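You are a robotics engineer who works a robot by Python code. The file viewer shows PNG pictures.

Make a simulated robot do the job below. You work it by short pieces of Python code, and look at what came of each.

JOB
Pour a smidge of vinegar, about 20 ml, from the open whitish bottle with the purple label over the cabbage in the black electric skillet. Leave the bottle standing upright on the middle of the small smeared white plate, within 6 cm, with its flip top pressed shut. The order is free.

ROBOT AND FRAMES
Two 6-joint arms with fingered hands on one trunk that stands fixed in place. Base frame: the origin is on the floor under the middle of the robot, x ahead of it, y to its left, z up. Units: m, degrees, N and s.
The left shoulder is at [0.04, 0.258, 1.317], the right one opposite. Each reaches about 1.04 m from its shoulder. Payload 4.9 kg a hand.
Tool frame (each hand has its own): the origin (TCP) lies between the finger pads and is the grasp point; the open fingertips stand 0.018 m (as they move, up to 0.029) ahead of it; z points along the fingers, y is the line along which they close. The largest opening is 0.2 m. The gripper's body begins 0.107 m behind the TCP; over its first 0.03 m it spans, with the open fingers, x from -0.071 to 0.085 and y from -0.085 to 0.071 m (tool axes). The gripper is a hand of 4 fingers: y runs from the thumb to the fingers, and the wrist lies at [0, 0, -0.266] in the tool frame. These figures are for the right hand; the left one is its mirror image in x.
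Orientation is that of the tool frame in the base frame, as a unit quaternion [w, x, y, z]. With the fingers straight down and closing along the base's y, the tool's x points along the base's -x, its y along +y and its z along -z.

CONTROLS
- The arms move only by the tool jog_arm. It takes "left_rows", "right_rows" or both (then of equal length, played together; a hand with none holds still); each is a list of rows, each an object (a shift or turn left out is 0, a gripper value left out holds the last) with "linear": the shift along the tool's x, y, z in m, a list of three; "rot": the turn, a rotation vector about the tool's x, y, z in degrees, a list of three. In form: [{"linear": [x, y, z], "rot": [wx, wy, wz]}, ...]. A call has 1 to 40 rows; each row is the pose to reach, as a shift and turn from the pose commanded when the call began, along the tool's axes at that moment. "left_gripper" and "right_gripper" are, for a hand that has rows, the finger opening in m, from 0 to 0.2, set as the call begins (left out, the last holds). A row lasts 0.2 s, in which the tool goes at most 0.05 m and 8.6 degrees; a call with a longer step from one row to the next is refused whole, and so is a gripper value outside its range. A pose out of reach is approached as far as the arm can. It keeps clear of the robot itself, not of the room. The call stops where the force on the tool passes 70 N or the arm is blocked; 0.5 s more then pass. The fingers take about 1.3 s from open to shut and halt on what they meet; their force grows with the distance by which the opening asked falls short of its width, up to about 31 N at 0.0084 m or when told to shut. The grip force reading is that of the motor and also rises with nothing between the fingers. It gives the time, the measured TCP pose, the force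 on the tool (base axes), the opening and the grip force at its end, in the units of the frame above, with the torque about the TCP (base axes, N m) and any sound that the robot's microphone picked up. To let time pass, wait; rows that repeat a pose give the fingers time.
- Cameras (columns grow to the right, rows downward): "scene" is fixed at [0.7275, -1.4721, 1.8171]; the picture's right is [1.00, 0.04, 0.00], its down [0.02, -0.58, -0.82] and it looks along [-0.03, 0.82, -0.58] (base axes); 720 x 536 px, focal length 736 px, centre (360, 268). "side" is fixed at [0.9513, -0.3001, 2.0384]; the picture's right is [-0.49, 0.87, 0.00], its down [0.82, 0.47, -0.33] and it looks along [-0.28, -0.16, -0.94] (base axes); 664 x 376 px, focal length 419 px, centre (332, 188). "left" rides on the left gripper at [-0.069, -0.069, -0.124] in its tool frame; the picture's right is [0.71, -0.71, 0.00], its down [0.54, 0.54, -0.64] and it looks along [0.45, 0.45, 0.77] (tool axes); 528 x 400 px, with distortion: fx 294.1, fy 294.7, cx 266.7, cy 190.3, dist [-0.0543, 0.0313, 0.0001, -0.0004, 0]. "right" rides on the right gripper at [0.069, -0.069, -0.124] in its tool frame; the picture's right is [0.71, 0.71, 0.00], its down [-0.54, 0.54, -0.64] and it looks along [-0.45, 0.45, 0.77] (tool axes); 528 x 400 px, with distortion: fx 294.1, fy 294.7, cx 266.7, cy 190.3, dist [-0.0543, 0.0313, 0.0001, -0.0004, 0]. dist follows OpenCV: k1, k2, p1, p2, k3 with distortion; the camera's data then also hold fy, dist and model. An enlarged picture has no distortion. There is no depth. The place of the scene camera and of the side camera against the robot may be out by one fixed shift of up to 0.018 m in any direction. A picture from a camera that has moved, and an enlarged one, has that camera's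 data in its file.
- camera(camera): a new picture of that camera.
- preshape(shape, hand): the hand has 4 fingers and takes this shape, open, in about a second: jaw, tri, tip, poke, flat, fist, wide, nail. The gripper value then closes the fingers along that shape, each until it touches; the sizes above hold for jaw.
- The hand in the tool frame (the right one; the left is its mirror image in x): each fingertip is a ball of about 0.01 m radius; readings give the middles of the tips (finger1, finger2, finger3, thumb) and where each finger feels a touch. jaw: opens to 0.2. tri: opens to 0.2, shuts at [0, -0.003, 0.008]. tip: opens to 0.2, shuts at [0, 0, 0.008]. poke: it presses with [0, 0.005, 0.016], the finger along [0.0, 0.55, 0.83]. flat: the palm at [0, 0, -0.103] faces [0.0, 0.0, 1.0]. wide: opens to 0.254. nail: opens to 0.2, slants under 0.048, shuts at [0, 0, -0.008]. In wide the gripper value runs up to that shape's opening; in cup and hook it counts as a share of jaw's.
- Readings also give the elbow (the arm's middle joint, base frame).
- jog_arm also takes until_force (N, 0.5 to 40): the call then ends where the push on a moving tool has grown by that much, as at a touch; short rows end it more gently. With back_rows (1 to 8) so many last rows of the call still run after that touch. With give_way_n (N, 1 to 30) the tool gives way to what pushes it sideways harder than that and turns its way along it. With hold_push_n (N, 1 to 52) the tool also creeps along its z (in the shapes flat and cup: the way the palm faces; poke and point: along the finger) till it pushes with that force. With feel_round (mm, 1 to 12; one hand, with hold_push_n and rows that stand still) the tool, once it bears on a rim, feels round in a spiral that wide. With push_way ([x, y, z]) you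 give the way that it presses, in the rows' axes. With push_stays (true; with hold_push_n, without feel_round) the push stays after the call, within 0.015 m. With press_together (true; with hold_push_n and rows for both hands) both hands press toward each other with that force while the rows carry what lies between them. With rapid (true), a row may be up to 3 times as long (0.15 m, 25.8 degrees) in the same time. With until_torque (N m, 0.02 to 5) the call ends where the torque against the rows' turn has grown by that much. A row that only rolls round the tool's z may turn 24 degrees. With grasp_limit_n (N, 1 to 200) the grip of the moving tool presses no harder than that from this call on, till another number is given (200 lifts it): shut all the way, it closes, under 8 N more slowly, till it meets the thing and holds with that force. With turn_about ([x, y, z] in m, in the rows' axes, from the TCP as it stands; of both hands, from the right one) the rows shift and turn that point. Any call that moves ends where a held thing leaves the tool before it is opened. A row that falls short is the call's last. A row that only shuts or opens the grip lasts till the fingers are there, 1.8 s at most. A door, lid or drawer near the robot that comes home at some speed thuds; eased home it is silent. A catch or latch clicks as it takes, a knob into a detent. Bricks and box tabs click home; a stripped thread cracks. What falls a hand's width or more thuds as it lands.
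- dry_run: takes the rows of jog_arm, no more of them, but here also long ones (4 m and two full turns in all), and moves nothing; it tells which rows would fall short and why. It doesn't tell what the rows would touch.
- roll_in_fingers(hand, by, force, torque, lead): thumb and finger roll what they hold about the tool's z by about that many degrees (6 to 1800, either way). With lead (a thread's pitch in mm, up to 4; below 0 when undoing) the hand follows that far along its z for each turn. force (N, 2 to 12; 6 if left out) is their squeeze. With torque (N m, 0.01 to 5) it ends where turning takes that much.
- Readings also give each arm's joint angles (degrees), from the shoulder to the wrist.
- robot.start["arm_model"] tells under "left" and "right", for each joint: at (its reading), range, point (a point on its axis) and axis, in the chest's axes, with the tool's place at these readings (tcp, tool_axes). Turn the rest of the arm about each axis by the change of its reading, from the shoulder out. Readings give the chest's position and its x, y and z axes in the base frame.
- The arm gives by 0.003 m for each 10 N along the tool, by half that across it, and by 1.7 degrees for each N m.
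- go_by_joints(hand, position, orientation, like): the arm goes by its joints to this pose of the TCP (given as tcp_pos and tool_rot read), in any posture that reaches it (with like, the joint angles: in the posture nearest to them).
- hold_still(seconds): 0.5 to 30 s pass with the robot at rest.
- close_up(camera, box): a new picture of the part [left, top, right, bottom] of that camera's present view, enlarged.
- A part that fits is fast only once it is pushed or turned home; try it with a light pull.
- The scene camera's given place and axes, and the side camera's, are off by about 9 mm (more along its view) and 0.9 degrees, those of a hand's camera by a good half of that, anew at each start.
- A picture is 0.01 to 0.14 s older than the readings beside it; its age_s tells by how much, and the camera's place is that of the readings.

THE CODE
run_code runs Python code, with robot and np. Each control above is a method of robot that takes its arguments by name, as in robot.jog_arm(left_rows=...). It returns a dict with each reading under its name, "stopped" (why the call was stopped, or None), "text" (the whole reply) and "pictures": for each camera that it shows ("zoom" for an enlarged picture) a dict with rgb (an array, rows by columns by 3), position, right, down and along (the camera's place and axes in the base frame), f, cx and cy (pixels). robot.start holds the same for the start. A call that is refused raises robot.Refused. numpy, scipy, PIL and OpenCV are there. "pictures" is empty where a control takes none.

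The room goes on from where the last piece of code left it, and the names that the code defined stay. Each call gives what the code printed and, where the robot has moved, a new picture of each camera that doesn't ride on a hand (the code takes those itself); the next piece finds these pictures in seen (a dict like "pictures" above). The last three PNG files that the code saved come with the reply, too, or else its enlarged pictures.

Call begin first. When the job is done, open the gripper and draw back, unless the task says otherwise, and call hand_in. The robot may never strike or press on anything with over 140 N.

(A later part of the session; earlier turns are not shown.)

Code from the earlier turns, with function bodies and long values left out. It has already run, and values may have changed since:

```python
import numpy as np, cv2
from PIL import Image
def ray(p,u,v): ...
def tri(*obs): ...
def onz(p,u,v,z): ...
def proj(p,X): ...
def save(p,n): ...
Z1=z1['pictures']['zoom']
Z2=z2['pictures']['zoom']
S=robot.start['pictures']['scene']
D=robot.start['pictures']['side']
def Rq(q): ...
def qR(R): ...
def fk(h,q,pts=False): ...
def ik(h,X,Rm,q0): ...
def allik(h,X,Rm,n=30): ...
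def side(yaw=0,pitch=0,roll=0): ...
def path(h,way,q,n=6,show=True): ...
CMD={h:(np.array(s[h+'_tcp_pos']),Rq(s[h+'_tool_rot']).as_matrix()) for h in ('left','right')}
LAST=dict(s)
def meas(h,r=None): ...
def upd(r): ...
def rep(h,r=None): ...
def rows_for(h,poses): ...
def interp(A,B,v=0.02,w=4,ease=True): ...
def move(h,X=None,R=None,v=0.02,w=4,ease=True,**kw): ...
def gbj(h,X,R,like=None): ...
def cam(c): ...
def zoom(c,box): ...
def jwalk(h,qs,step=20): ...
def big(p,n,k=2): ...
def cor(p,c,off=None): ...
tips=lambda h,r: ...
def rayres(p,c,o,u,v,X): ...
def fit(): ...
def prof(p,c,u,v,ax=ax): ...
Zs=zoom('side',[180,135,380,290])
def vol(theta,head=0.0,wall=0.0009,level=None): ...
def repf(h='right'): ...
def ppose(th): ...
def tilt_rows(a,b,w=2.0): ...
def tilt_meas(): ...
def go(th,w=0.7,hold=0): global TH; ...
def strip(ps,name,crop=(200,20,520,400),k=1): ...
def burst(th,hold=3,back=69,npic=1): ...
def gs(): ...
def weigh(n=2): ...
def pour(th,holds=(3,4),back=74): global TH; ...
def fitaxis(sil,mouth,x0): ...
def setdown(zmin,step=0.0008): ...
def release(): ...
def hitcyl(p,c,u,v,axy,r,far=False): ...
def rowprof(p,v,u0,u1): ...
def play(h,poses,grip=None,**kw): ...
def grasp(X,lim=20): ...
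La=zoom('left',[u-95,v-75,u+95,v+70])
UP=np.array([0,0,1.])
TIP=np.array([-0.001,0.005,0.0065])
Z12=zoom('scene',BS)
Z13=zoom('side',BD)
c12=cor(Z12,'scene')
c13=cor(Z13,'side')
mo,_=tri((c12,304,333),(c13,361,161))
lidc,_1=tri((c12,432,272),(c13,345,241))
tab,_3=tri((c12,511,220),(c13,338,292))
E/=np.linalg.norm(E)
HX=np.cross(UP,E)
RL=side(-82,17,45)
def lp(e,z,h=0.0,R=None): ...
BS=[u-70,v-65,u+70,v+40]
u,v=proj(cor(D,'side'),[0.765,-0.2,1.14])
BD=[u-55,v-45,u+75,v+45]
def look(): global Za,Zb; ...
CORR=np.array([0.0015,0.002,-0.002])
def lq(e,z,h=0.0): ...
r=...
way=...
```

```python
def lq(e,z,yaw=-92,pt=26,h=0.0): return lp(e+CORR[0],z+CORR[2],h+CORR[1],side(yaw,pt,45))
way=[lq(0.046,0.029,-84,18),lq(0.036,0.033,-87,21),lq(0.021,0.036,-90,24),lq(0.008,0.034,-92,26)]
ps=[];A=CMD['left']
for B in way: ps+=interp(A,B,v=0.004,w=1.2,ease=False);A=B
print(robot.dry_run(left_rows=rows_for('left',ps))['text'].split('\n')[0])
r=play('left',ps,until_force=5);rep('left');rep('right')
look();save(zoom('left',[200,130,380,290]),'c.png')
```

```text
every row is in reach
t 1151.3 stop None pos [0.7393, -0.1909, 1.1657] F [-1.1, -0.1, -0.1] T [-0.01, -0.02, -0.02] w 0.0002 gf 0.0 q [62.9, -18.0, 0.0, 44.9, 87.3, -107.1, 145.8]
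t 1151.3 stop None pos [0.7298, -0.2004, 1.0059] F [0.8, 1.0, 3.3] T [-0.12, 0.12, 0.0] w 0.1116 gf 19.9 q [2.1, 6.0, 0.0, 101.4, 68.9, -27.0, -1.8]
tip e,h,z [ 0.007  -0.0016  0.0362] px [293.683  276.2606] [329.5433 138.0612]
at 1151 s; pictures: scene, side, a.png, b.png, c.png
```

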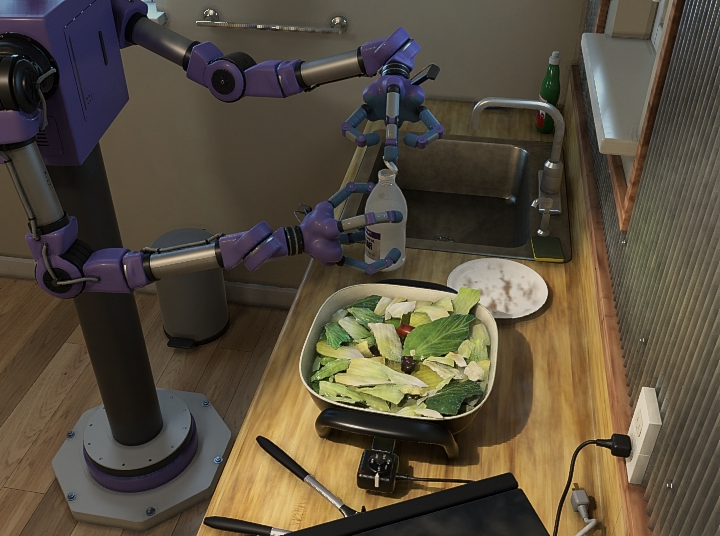

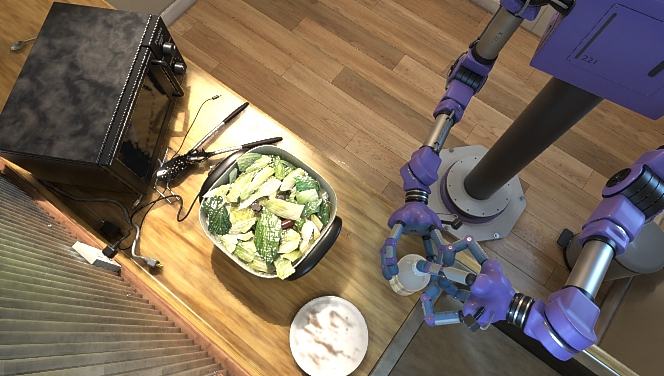

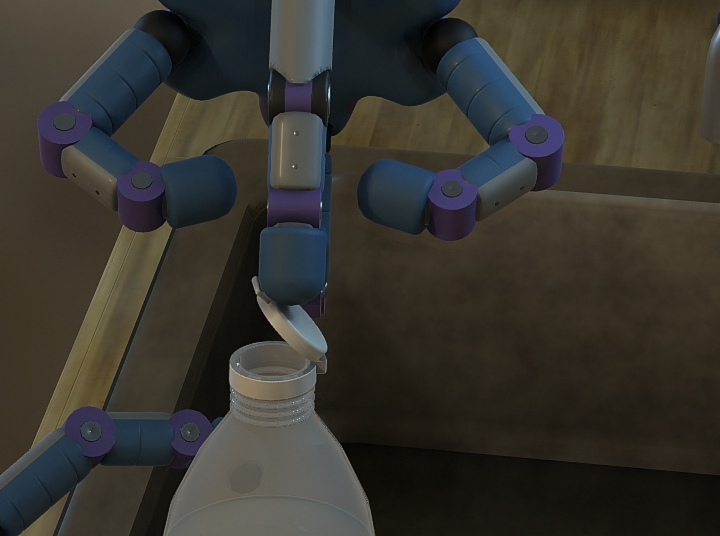

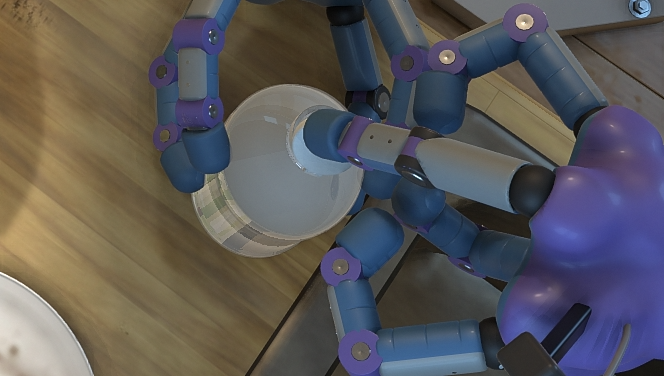

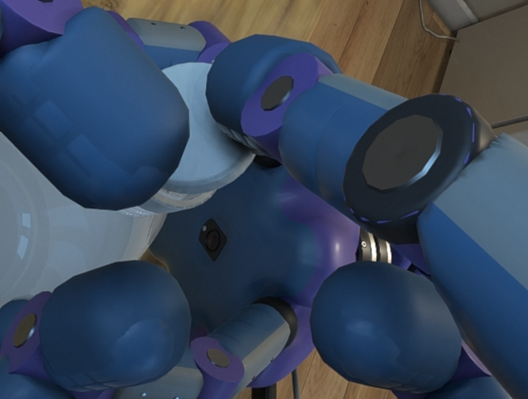

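```python
way=[lq(0.000,0.029),lq(-0.004,0.022),lq(-0.005,0.012)]
ps=[];A=CMD['left']
for B in way: ps+=interp(A,B,v=0.0015,w=1.2,ease=False);A=B
def extra(r): return [l for l in r['text'].split('\n') if not l.startswith(('left_','right_','chest','t:'))]
r=play('left',ps,until_force=4);rep('left');rep('right');print(extra(r),r.get('left_touch'))
look();save(zoom('left',[200,130,380,290]),'c.png')
```

```text
t 1155.8 stop None pos [0.726, -0.1927, 1.1435] F [-1.0, 1.0, 2.4] T [-0.02, -0.01, 0.0] w 0.0002 gf 0.2 q [58.5, -18.8, 0.0, 49.6, 86.2, -108.1, 146.3]
t 1155.8 stop None pos [0.7292, -0.1998, 1.0054] F [0.3, -0.5, 1.4] T [-0.05, 0.04, -0.02] w 0.1116 gf 20.0 q [2.0, 6.0, 0.0, 101.3, 69.2, -26.9, -2.1]
["left joints allow a turn about the tool's z of: [310.0, -20.0]", 'heard: click'] [None, None, None, [0.0008, 0.0069, 0.0116]]
tip e,h,z [-0.0072 -0.0031  0.0139] px [256.2076 333.0936] [324.925  117.6808]
at 1156 s; pictures: scene, side, a.png, b.png, c.png
```

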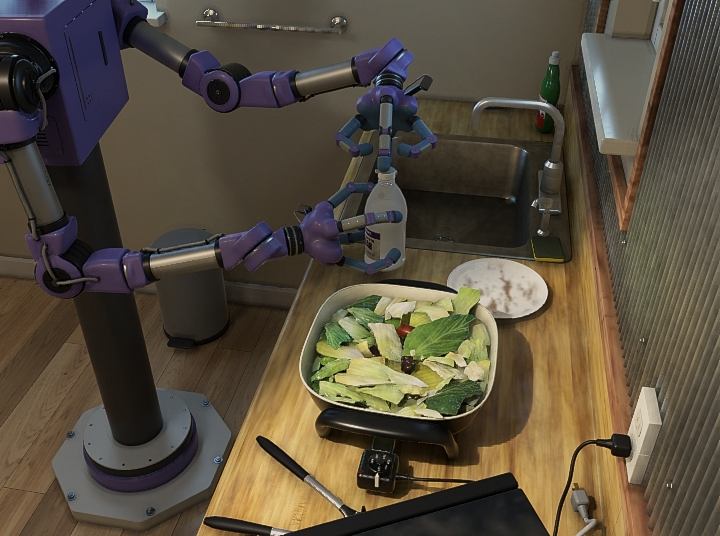

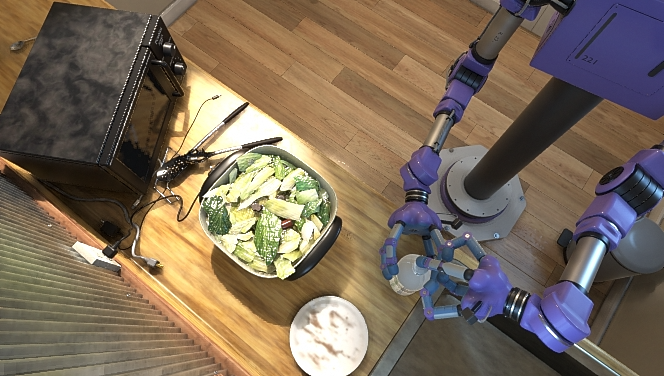

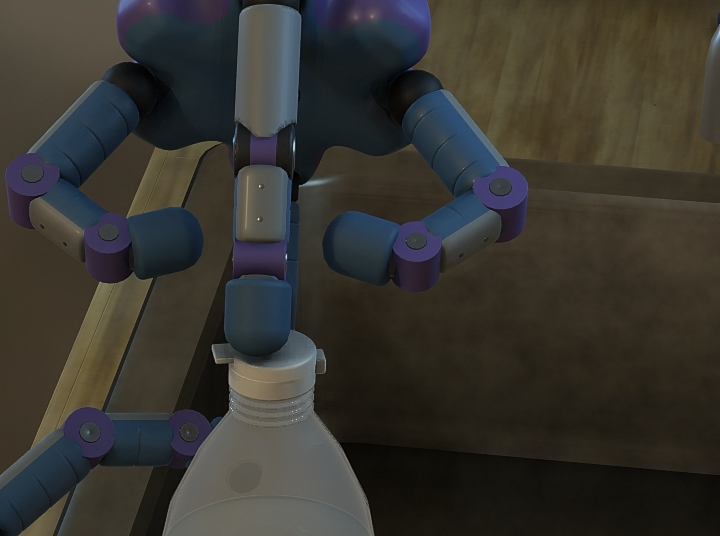

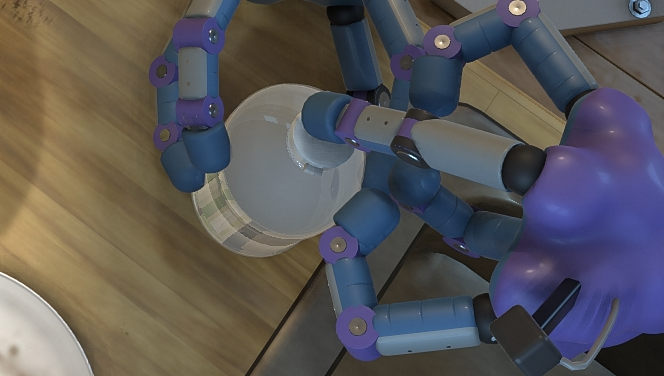

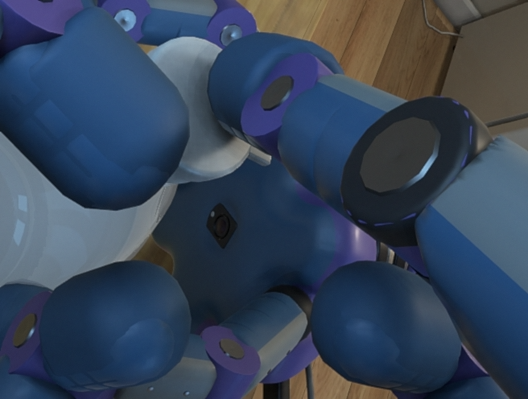

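```python
for i in range(8):
    X=CMD['left'][0]-[0,0,0.001]
    r=play('left',[(X,CMD['left'][1])]*3);print(r['left_tcp_pos'],r['left_mean force'],r['left_fingertips'][3],extra(r)[1:])
    if r['left_mean force'][2]>9 or r['stopped']: break
r=move('left',CMD['left'][0]+[0,0,0.05],v=0.008);print(extra(r))
r=move('left',[0.72,0.03,1.27],side(-80,17,45),v=0.025);rep('left');print(extra(r))
u,v=proj(cor(S,'scene'),mo);Z14=zoom('scene',[u-30,v-22,u+30,v+23]);save(Z14,'a.png')
save(zoom('side',BD),'b.png')
```

```text
[0.7258, -0.1925, 1.1434] [-0.11, 0.25, 2.75] [0.0005, 0.0, 0.0094] []
[0.7273, -0.192, 1.1418] [0.07, 0.22, 3.83] [-0.0004, -0.0009, 0.0079] []
[0.7272, -0.192, 1.1422] [0.36, 0.08, 5.02] [-0.0002, 0.0001, 0.0079] []
[0.7271, -0.1919, 1.1417] [0.28, 0.31, 6.93] [-0.0003, -0.0013, 0.008] []
[0.7271, -0.1921, 1.1415] [0.34, -0.42, 7.59] [-0.0003, -0.0013, 0.008] []
[0.7272, -0.1916, 1.1415] [-0.26, 1.24, 9.47] [-0.0009, -0.001, 0.0083] []
["left joints allow a turn about the tool's z of: [320.0, -20.0]"]
t 1167.8 stop None pos [0.7207, 0.0296, 1.2696] F [0.7, 0.0, -0.3] T [0.01, 0.01, 0.02] w 0.0002 gf 0.0 q [51.9, 2.6, 0.0, 78.7, 111.8, -115.5, 169.6]
["left joints allow a turn about the tool's z of: [340.0, 0.0]"]
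at 1168 s; pictures: scene, side, a.png, b.png
```

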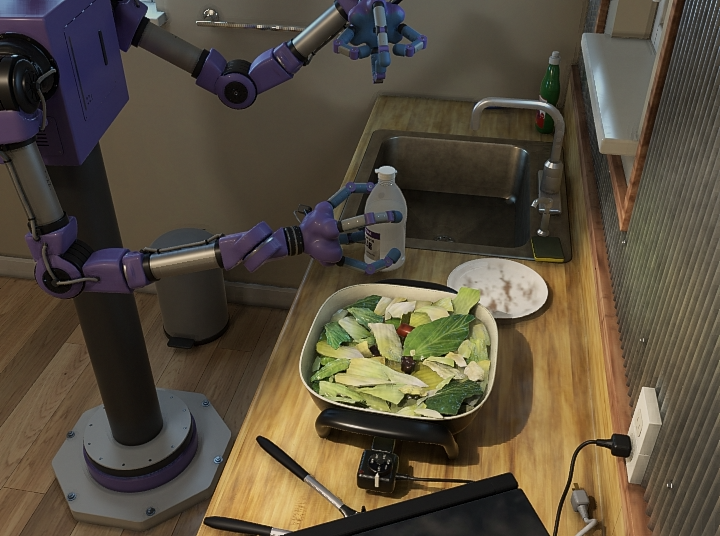

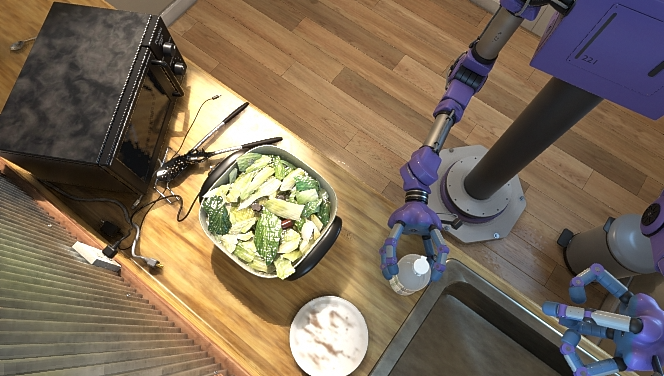

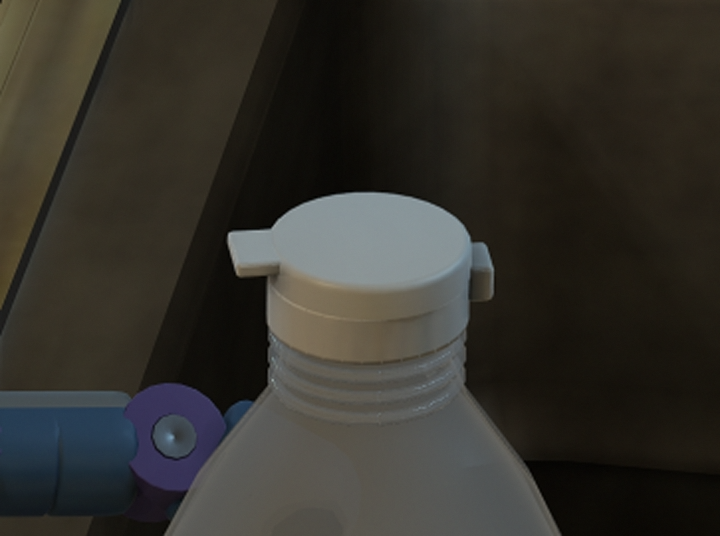

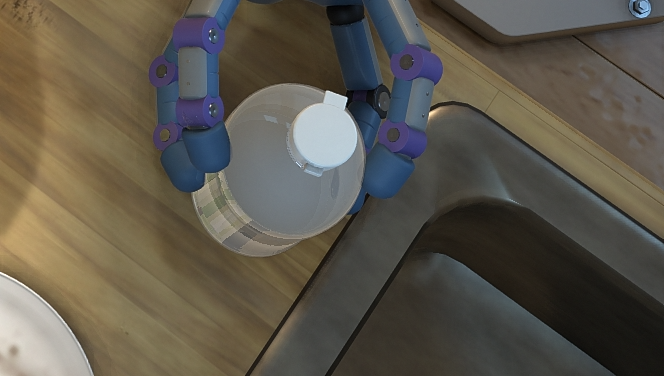

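```python
pl,_=tri((cor(Z1,'scene'),478,402),(cor(Z2,'side'),274,269),(cor(La,'left'),236/2,358/2));print('plate',pl,_)
PL=np.array([0.956,-0.301])
for yw in (-8,-14):
    Rp=side(yw,0,-90);fw=Rp[:,2]
    way=[('now',*CMD['right']),('up',[0.73,-0.20,1.055],side(20,0,-90)),('mid',[0.83,-0.25,1.06],side(0,0,-90)),('above',[*PL,1.055],Rp),('down',[*PL,1.01],Rp),('rise',[*PL,1.035],Rp),('back',np.array([*PL,1.035])-0.12*fw,Rp)]
    path('right',way,np.array(LAST['right_joint angles']),2)
    ps=[]
    for a_,b_ in zip(way[:-1],way[1:]): ps+=interp((np.array(a_[1]),a_[2]),(np.array(b_[1]),b_[2]),v=0.03,w=5,ease=False)
    print(robot.dry_run(right_rows=rows_for('right',ps))['text'].split('\n')[0])
```

```text
plate [ 0.9568 -0.2995  0.927 ] [0.0005, 0.0009, 0.0007]
up 0.5 [  3.   6.   0. 104.  63. -29.   5.] 0.0 [ 0.09 -0.3   0.95]
up 1.0 [  4.   6.   0. 107.  58. -31.  13.] 0.0 [ 0.1  -0.3   0.95]
mid 0.5 [  9.   2.   0. 100.  35. -25.  26.] 0.0 [ 0.13 -0.27  0.95]
mid 1.0 [ 16.  -1.   0.  92.   4. -21.  50.] 0.0 [ 0.18 -0.25  0.97]
above 0.5 [ 26.  -0.   0.  78. -13. -16.  65.] 0.0 [ 0.23 -0.26  1.  ]
above 1.0 [ 38.   1.   0.  59. -46. -12.  97.] 0.0 [ 0.29 -0.26  1.04]
down 0.5 [ 38.   1.   0.  56. -63. -10. 113.] 0.0 [ 0.29 -0.26  1.04]
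down 1.0 [ 38.   1.   0.  52. -87.  -9. 137.] 0.0 [ 0.3  -0.26  1.04]
rise 0.5 [ 38.   1.   0.  54. -73.  -9. 123.] 0.0 [ 0.29 -0.26  1.04]
rise 1.0 [ 38.   1.   0.  56. -61. -10. 111.] 0.0 [ 0.29 -0.26  1.04]
back 0.5 [ 27.  -0.   0.  74. -35. -15.  87.] 0.0 [ 0.24 -0.26  1.  ]
back 1.0 [ 17.  -1.   0.  87. -27. -19.  79.] 0.0 [ 0.18 -0.25  0.97]
every row is in reach
up 0.5 [  3.   6.   0. 104.  63. -29.   5.] 0.0 [ 0.09 -0.3   0.95]
up 1.0 [  4.   6.   0. 107.  58. -31.  13.] 0.0 [ 0.1  -0.3   0.95]
mid 0.5 [  9.   2.   0. 100.  35. -25.  26.] 0.0 [ 0.13 -0.27  0.95]
mid 1.0 [ 16.  -1.   0.  92.   4. -21.  50.] 0.0 [ 0.18 -0.25  0.97]
above 0.5 [ 26.  -2.   0.  77. -26. -18.  78.] 0.0 [ 0.23 -0.25  1.  ]
above 1.0 [ 39.  -2.   0.  57. -66. -19. 118.] 0.0 [ 0.3  -0.25  1.05]
down 0.5 [ 39.  -2.   0.  54. -77. -18. 129.] 0.0 [ 0.3  -0.25  1.05]
down 1.0 [ 39.  -2.   0.  50. -90. -18. 142.] 0.0 [ 0.3  -0.25  1.05]
rise 0.5 [ 39.  -2.   0.  52. -83. -18. 135.] 0.0 [ 0.3  -0.25  1.05]
rise 1.0 [ 39.  -2.   0.  54. -76. -18. 128.] 0.0 [ 0.3  -0.25  1.05]
back 0.5 [ 28.  -4.   0.  72. -57. -21. 108.] 0.0 [ 0.24 -0.23  1.  ]
back 1.0 [ 18.  -7.   0.  85. -49. -23.  97.] 0.0 [ 0.19 -0.22  0.97]
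every row is in reach
at 1168 s; pictures: scene, side
```

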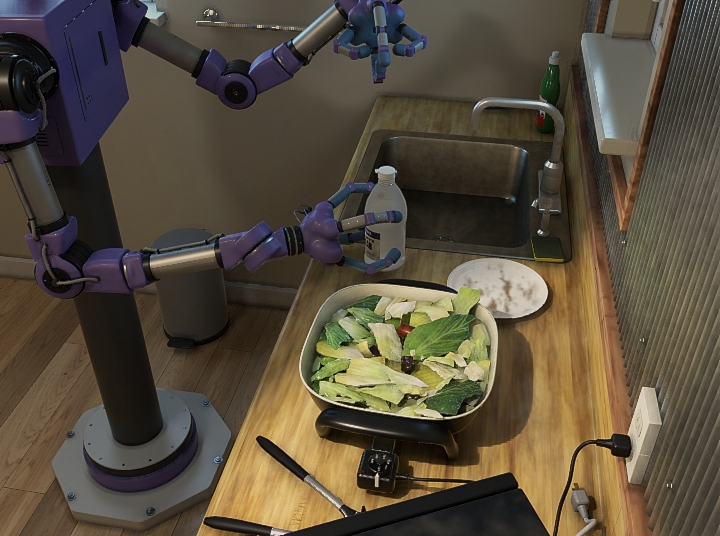

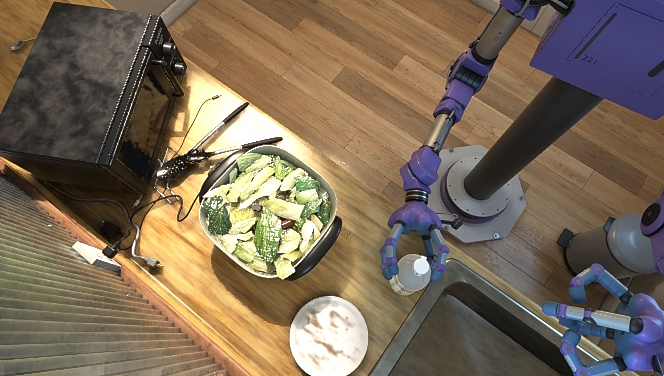

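```python
Rp=side(-14,0,-90);fw=Rp[:,2]
r=move('right',[0.73,-0.20,1.055],side(20,0,-90),v=0.01);gs()
r=move('right',[0.83,-0.25,1.06],side(0,0,-90),v=0.015,w=3);gs()
r=move('right',[0.955,-0.301,1.055],Rp,v=0.015,w=3);gs()
r=move('right',[0.955,-0.301,1.032],Rp,v=0.005);upd(robot.hold_still(seconds=1));repf();gs()
u,v=proj(cor(S,'scene'),[*PL,1.03]);BS2=[u-100,v-75,u+90,v+70];Sa=zoom('scene',BS2);save(Sa,'a.png')
Da=zoom('side',[260,260,420,376]);save(Da,'b.png')
Ha=zoom('right',[60,70,450,300]);big(Ha,'c.png',2)
```

```text
grip w 0.112 up [ 45.  41. -43. -48.] left [ 48. -43. -44.  49.] lag -0.0
   grip w 0.112 up [ 45.  41. -43. -48.] left [ 48. -43. -44.  49.] lag -0.0
   grip w 0.1121 up [ 45.  41. -43. -48.] left [ 48. -43. -44.  49.] lag -0.0
t 1178.9 stop None pos [0.9547, -0.3014, 1.0314] F [0.5, -0.1, -7.5] T [0.01, 0.08, 0.01] w 0.1121 gf 19.9 q [38.4, -1.9, 0.0, 54.4, -76.5, -17.7, 128.5]
  tips [[0.0652, -0.0022, 0.0078], [-0.0012, 0.0591, 0.0077], [-0.0613, 0.0003, 0.0065], [0.0001, -0.0686, 0.0074]] touch [[0.06, 0.0021, 0.0077], [0.0033, 0.0537, 0.0067], [-0.0568, -0.005, 0.0075], [-0.0054, -0.0632, 0.0072]] mean [0.29, 0.16, -7.35]
   grip w 0.1121 up [ 45.  41. -43. -48.] left [ 48. -43. -44.  49.] lag -0.0
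at 1179 s; pictures: scene, side, a.png, b.png, c.png
```

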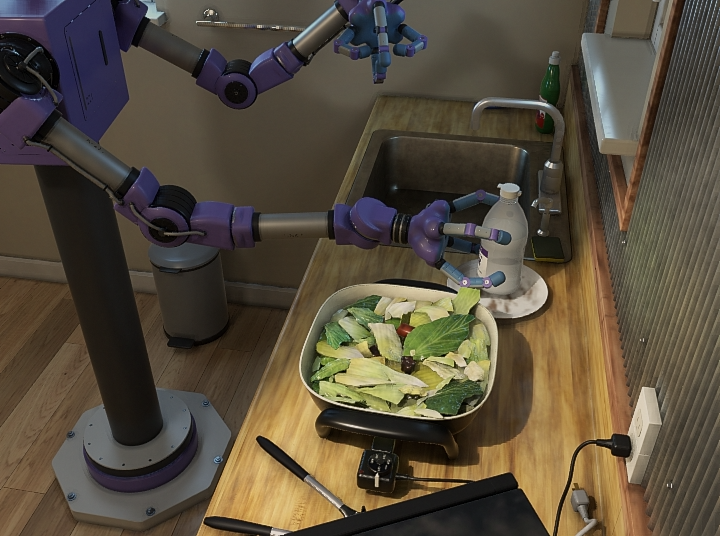

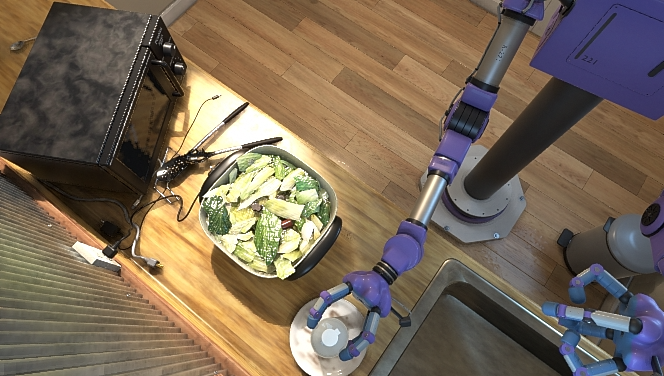

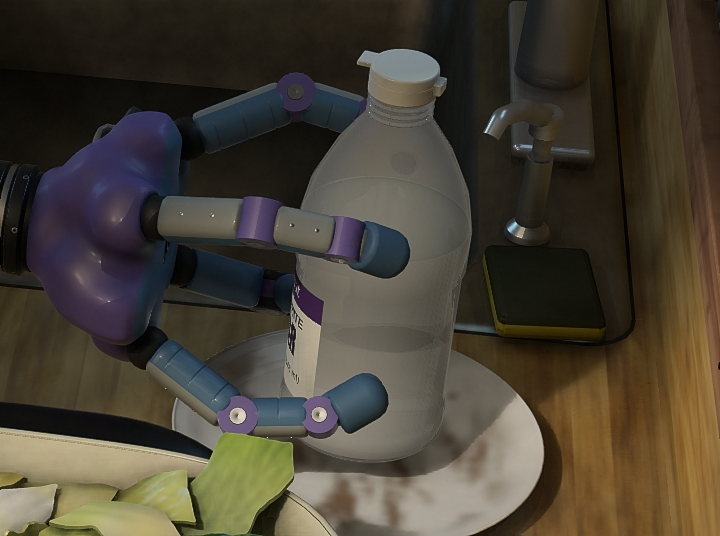

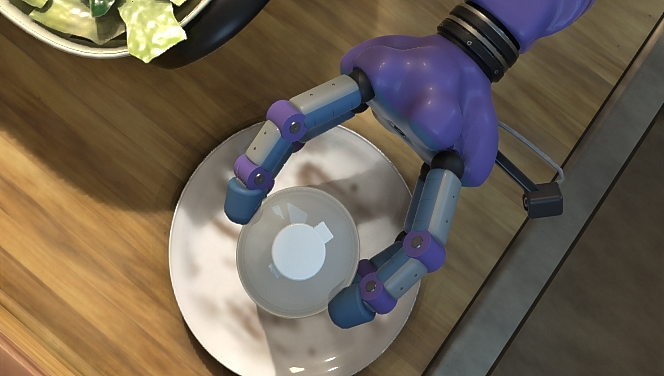

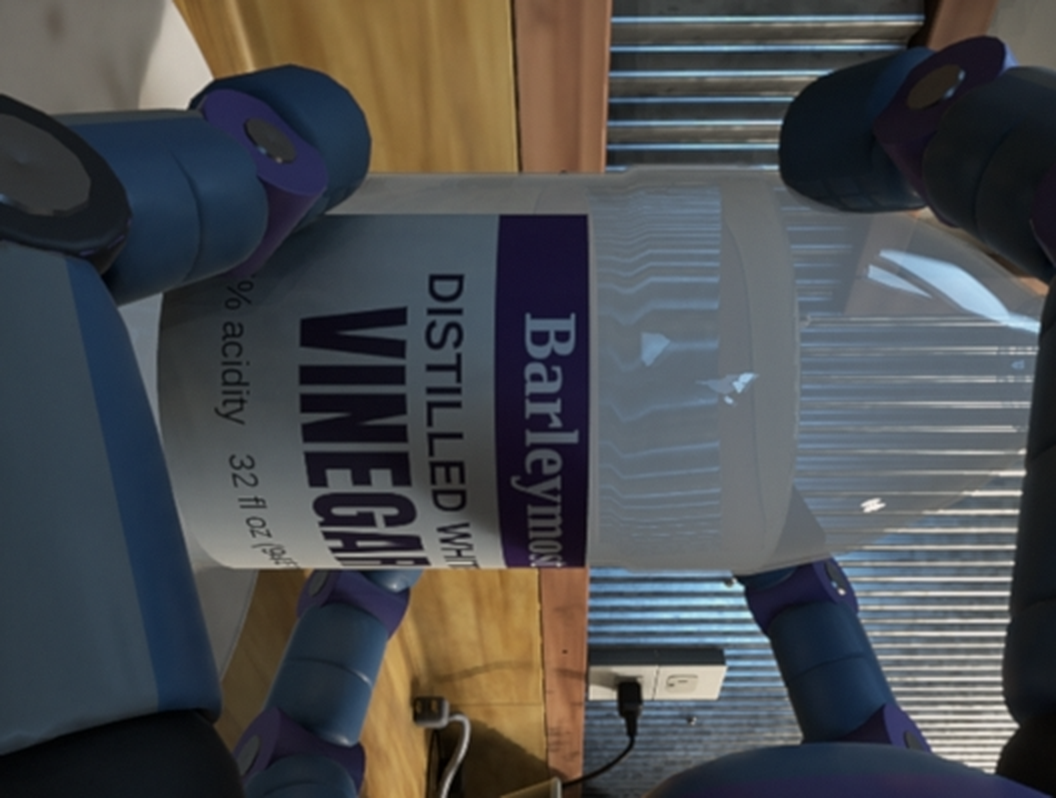

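```python
r=move('right',[0.955,-0.301,1.023],Rp,v=0.003,until_force=3);rep('right')
setdown(1.004,0.0013);repf()
Sa=zoom('scene',BS2);save(Sa,'a.png');Da=zoom('side',[260,260,420,376]);save(Da,'b.png')
```

```text
t 1180.5 stop None pos [0.9554, -0.301, 1.0227] F [-0.5, 0.1, -7.1] T [-0.03, -0.01, -0.01] w 0.1121 gf 20.0 q [38.6, -1.8, 0.0, 52.8, -81.7, -17.5, 133.8]
1.0217 [0.9559, -0.3021, 1.0224] [-0.03, -0.02, -7.3] [-0.02, 0.02, 0.01]
1.0204 [0.9551, -0.3012, 1.0206] [0.05, 0.02, -7.29] [0.0, 0.04, -0.02]
1.0191 [0.9553, -0.3016, 1.0194] [-0.07, -0.08, -7.19] [-0.01, 0.02, 0.01]
1.0178 [0.955, -0.3003, 1.0169] [-0.03, -0.14, -7.16] [-0.04, 0.02, 0.03]
1.0165 [0.955, -0.3, 1.0169] [0.12, 0.12, -7.59] [-0.01, 0.04, -0.01]
1.0152 [0.9551, -0.3001, 1.0164] [-0.07, -0.01, -7.42] [-0.02, 0.03, 0.0]
1.0139 [0.9557, -0.3002, 1.0143] [-0.14, 0.1, -7.18] [0.01, 0.04, 0.02]
1.0126 [0.9561, -0.3001, 1.0138] [-0.93, 0.07, -2.98] [-0.02, 0.1, -0.02]
1.0113 [0.9556, -0.3002, 1.0134] [-0.23, 0.02, -0.75] [-0.03, 0.18, 0.03]
t 1192.8 stop None pos [0.9556, -0.3002, 1.0134] F [0.4, -0.1, 1.0] T [-0.03, 0.18, 0.03] w 0.1117 gf 19.9 q [39.1, -1.9, 0.0, 50.8, -87.2, -17.5, 139.5]
  tips [[0.0652, -0.0022, 0.0078], [-0.0012, 0.0591, 0.0077], [-0.0613, 0.0003, 0.0065], [0.0001, -0.0686, 0.0074]] touch [[0.0603, 0.0019, 0.0081], [0.0028, 0.0547, 0.0069], [-0.0568, -0.0045, 0.0068], [-0.0044, -0.0637, 0.0083]] mean [-0.23, 0.02, -0.75]
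at 1193 s; pictures: scene, side, a.png, b.png
```

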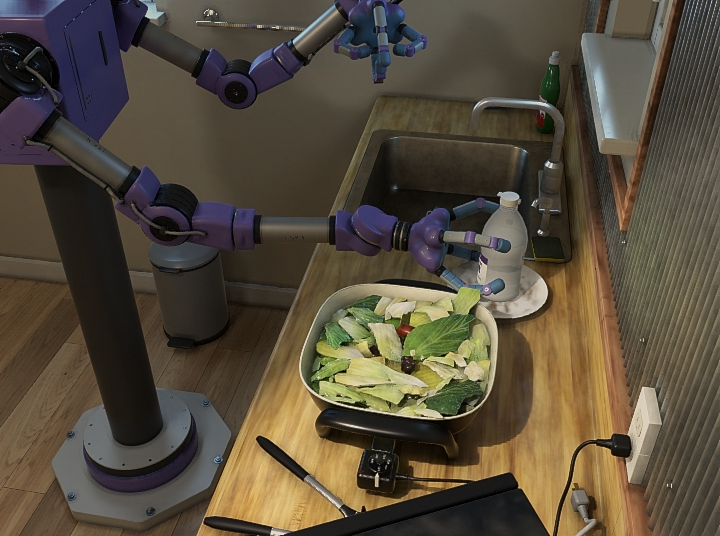

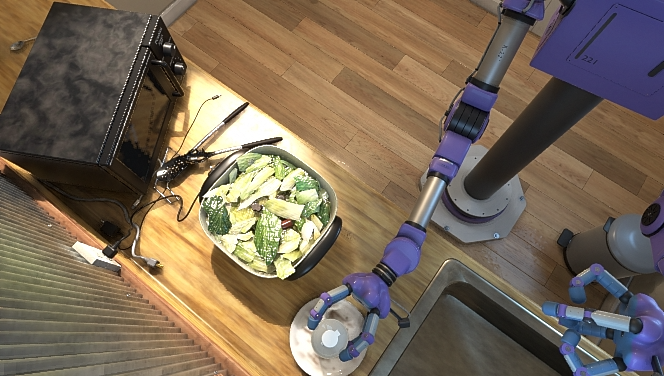

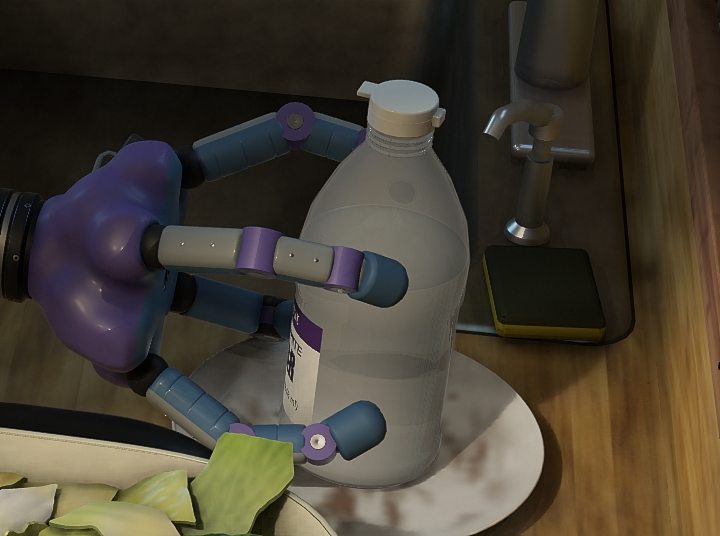

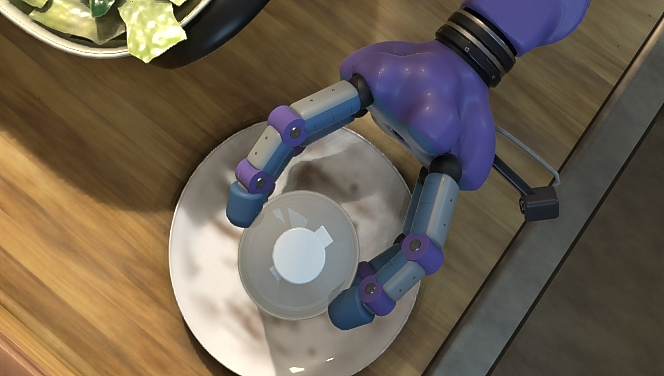

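```python
for lim in (10,4):
    r=play('right',[CMD['right']]*5,grip=0.0,grasp_limit_n=lim);print(lim,r['right_gripper_force'],r['right_mean force'])
for g in (0.124,0.138,0.15):
    r=play('right',[CMD['right']]*4,grip=g);print(g,r['right_gripper_force'],r['right_mean force'],r.get('right_touch'),r['stopped'])
r=move('right',CMD['right'][0]+[0,0,0.025]+0.002*np.cross(UP,fw),v=0.004,until_force=3);repf()
r=play('right',[CMD['right']]*4,grip=0.18);repf()
save(zoom('scene',BS2),'a.png');save(zoom('side',[260,260,420,376]),'b.png')
if r.get('right_touch') is None:
    r=move('right',CMD['right'][0]-0.08*fw,v=0.008,until_force=3);rep('right')
    if not r['stopped']:
        r=move('right',CMD['right'][0]-0.10*fw+[0,0,0.05],v=0.02);rep('right')
save(cam('right'),'c.png')
```

```text
10 10.0 [-0.46, 0.49, -0.05]
4 3.9 [-0.88, 0.94, 1.38]
0.124 0.0 [0.08, 0.33, 0.19] [None, None, None, [-0.0052, -0.0669, 0.0089]] None
0.138 0.1 [0.05, 0.21, 0.05] None None
0.15 0.0 [0.07, -0.28, -0.05] None None
t 1202.8 stop None pos [0.9545, -0.2982, 1.0376] F [-0.1, 0.3, 0.5] T [0.01, 0.01, 0.01] w 0.1462 gf 0.2 q [38.6, -2.1, 0.0, 54.7, -75.3, -17.9, 127.2]
  tips [[0.0841, 0.0002, 0.0078], [0.0001, 0.0837, 0.0083], [-0.0851, 0.0, 0.0077], [-0.0003, -0.0853, 0.0073]] touch [None, None, None, [-0.0052, -0.0669, 0.0089]] mean [0.07, -0.28, -0.05]
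t 1204.4 stop None pos [0.9545, -0.2983, 1.0377] F [-0.6, 0.1, 0.0] T [-0.03, 0.02, 0.01] w 0.179 gf 0.1 q [38.6, -2.1, 0.0, 54.7, -75.3, -17.9, 127.2]
  tips [[0.0991, 0.0006, 0.0074], [0.0, 0.0999, 0.0081], [-0.0991, 0.0004, 0.0083], [0.0005, -0.1002, 0.0083]] touch [None, None, None, [-0.0052, -0.0669, 0.0089]] mean [-0.05, 0.12, -0.16]
t 1208.5 stop None pos [0.8768, -0.279, 1.037] F [-0.2, -0.4, 0.8] T [-0.03, 0.01, -0.06] w 0.1803 gf 0.1 q [24.3, -5.0, 0.0, 76.8, -53.7, -21.6, 103.5]
SHORT [ 0.812  -0.2647  1.0698] [ 0.7808 -0.2555  1.0863] ['t: 1210.1', "right hand out of reach, approached as far as the arm can: row 6 (row 6: the arm would meet the robot's body; short by 0.009 m and 0.0 degrees)", "right joints allow a turn about the tool's z of: [80.0, 0.0]"]
t 1210.1 stop None pos [0.812, -0.2647, 1.0698] F [-0.1, 0.0, 0.0] T [0.03, -0.02, 0.01] w 0.1804 gf 0.1 q [15.2, -8.8, 0.0, 94.0, -37.9, -26.8, 85.3]
at 1210 s; pictures: scene, side, a.png, b.png, c.png
```

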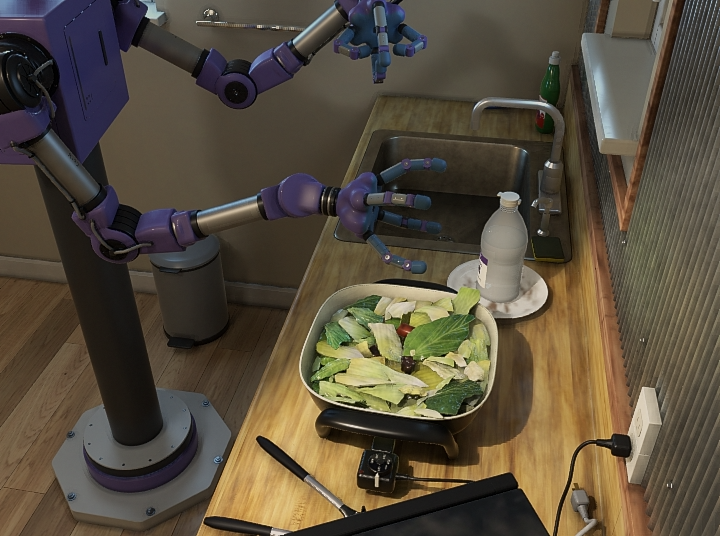

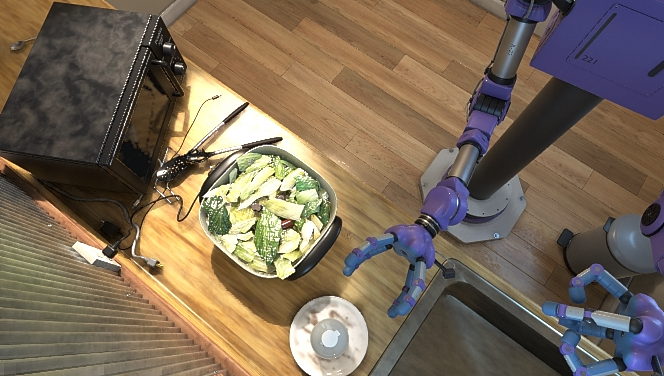

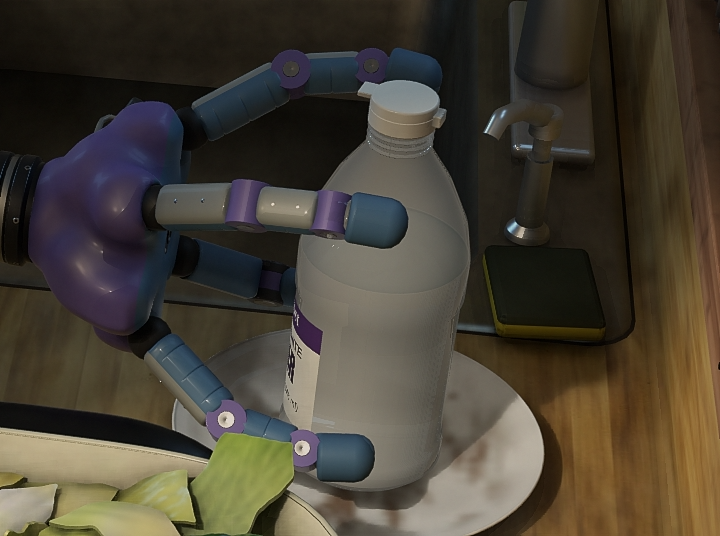

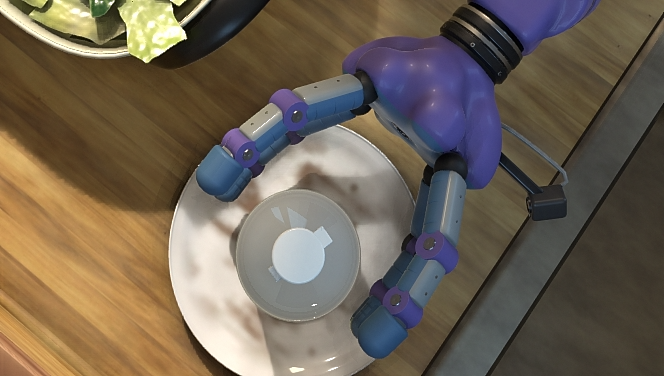

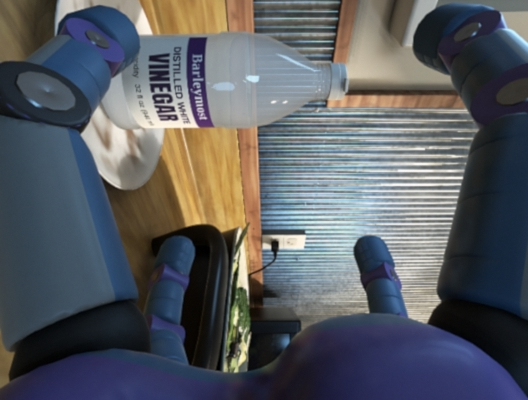

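```python
X=[0.68,-0.29,1.14];R=side(3,0,-90)
print(robot.dry_run(right_rows=rows_for('right',interp(CMD['right'],(X,R))))['text'].split('\n')[0])
r=move('right',X,R,v=0.02,w=3);r=upd(robot.hold_still(seconds=3));rep('right');print(extra(r))
F1=zoom('scene',[360,160,560,330]);F2=zoom('side',[280,240,420,376]);F3=zoom('side',[180,135,380,290])
Image.fromarray(np.concatenate([Z1['rgb'],F1['rgb']],1)).save('a.png')
Image.fromarray(np.concatenate([np.concatenate([Z2['rgb'],F2['rgb']],1),np.concatenate([Zs['rgb'],F3['rgb']],1)],0)).save('b.png')
p_=cam('right');u,v=proj(cor(p_,'right'),[0.957,-0.299,1.125]);F4=zoom('right',[u-45,max(0,v-34),u+45,max(0,v-34)+68]);save(F4,'c.png')
```

```text
every row is in reach
t 1215.7 stop None pos [0.6809, -0.289, 1.14] F [0.3, 0.2, 0.2] T [0.0, 0.03, -0.03] w 0.1804 gf 0.1 q [-1.2, 14.4, 0.0, 124.6, 14.0, -38.2, 65.7]
[]
at 1216 s; pictures: scene, side, a.png, b.png, c.png
```

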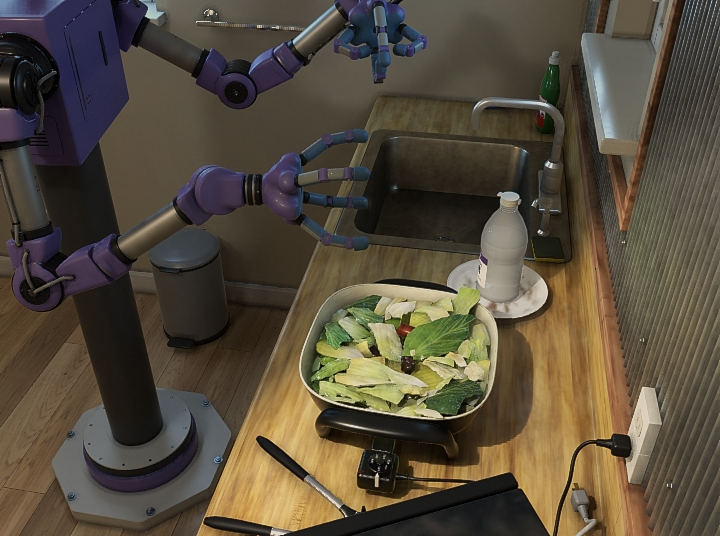

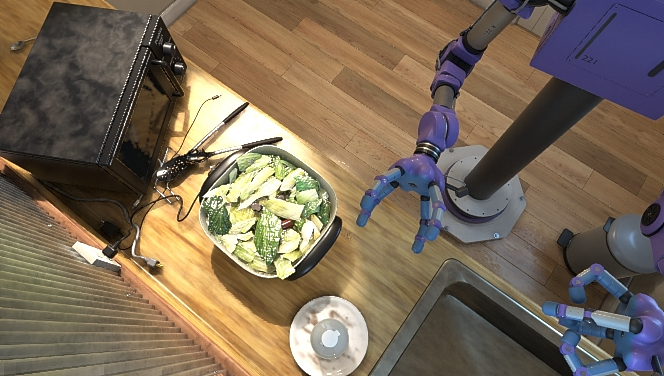

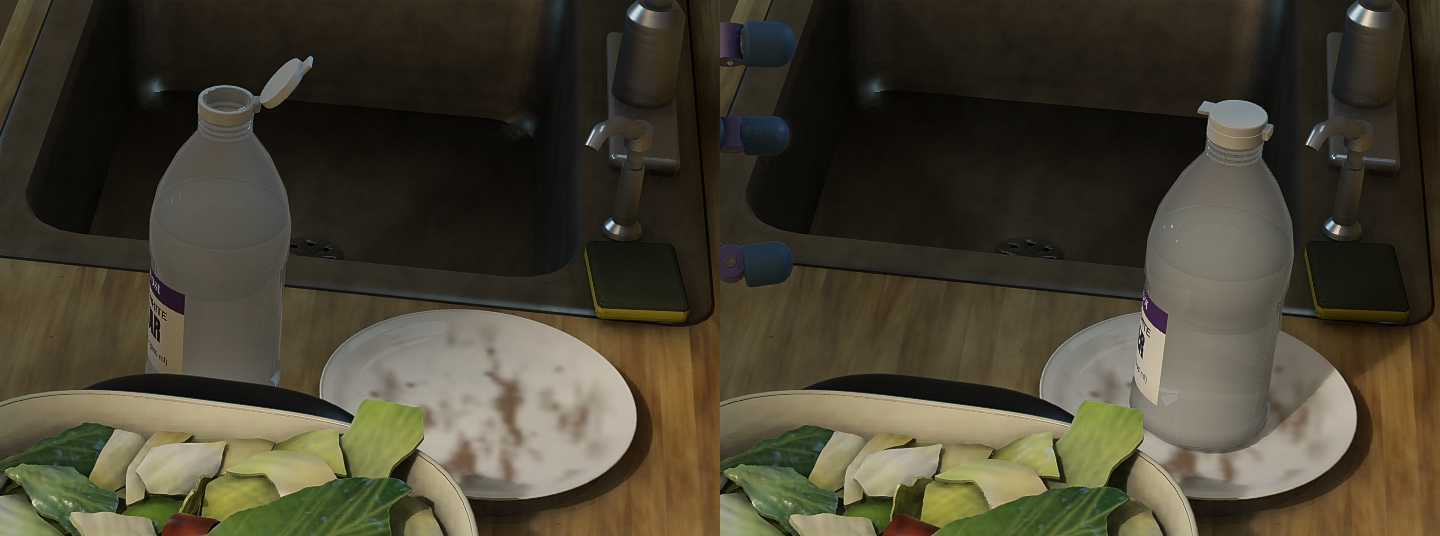

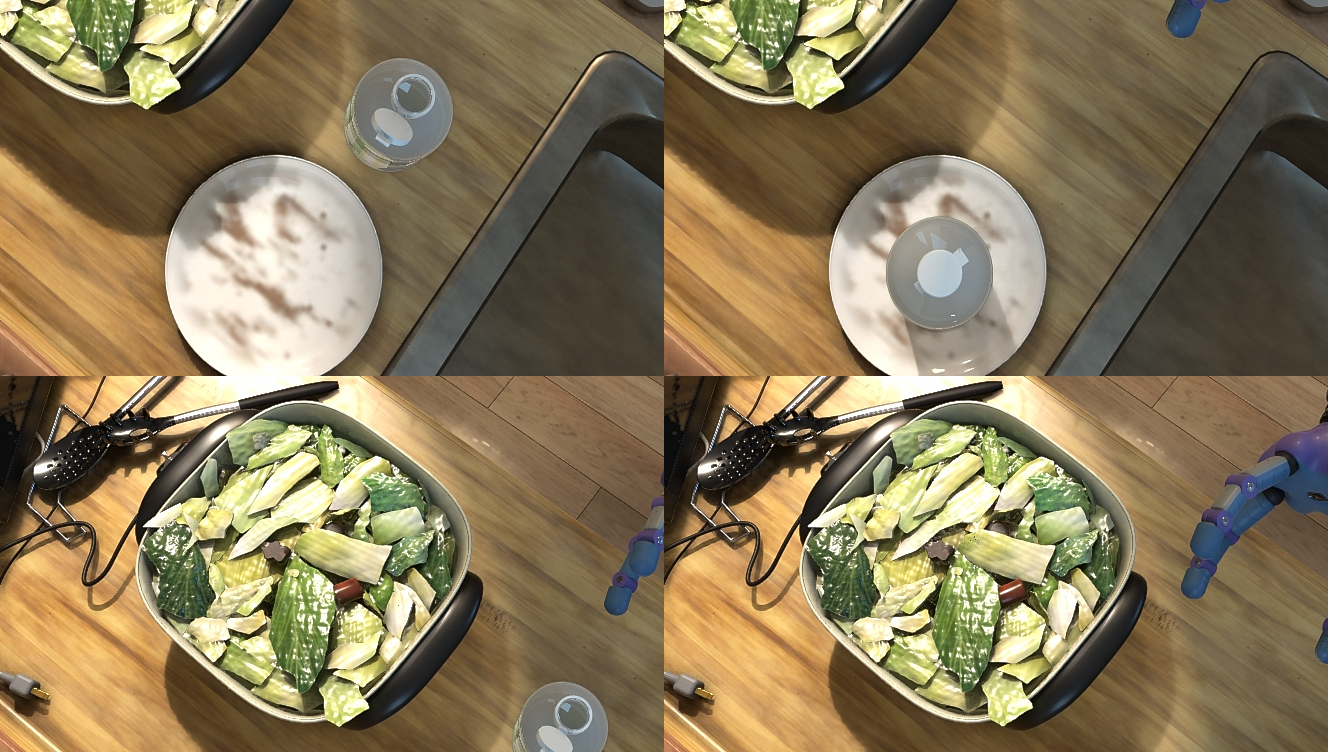

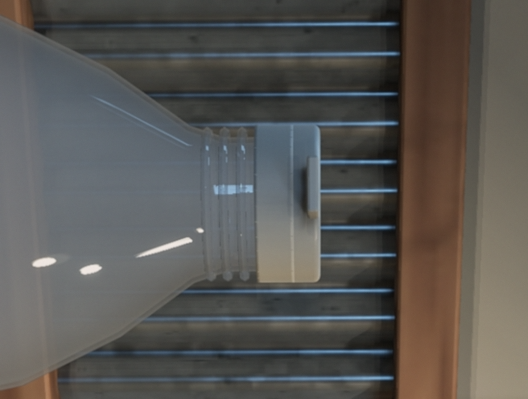

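```python
r=upd(robot.preshape(shape='jaw',hand='left'));rep('left');rep('right');print(extra(r))
```

```text
t 1216.6 stop None pos [0.7209, 0.0304, 1.27] F [0.1, 0.0, 0.7] T [-0.03, 0.01, -0.03] w 0.1877 gf 0.0 q [51.9, 2.6, 0.0, 78.6, 111.9, -115.5, 169.6]
t 1216.6 stop None pos [0.6809, -0.289, 1.14] F [0.3, 0.3, -0.4] T [0.01, 0.03, 0.01] w 0.1804 gf 0.1 q [-1.2, 14.4, 0.0, 124.6, 14.0, -38.2, 65.7]
[]
at 1217 s; pictures: scene, side
```

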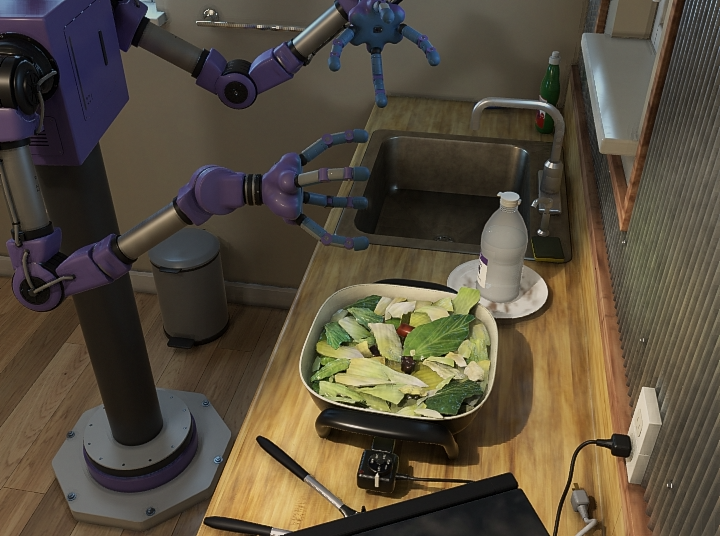

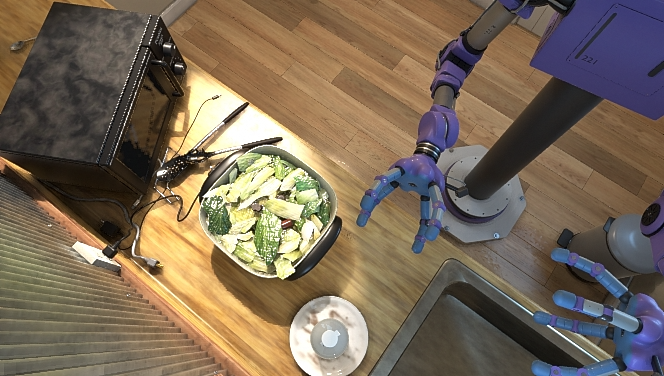

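Request:
hand_in()

```text
Handed in.
```

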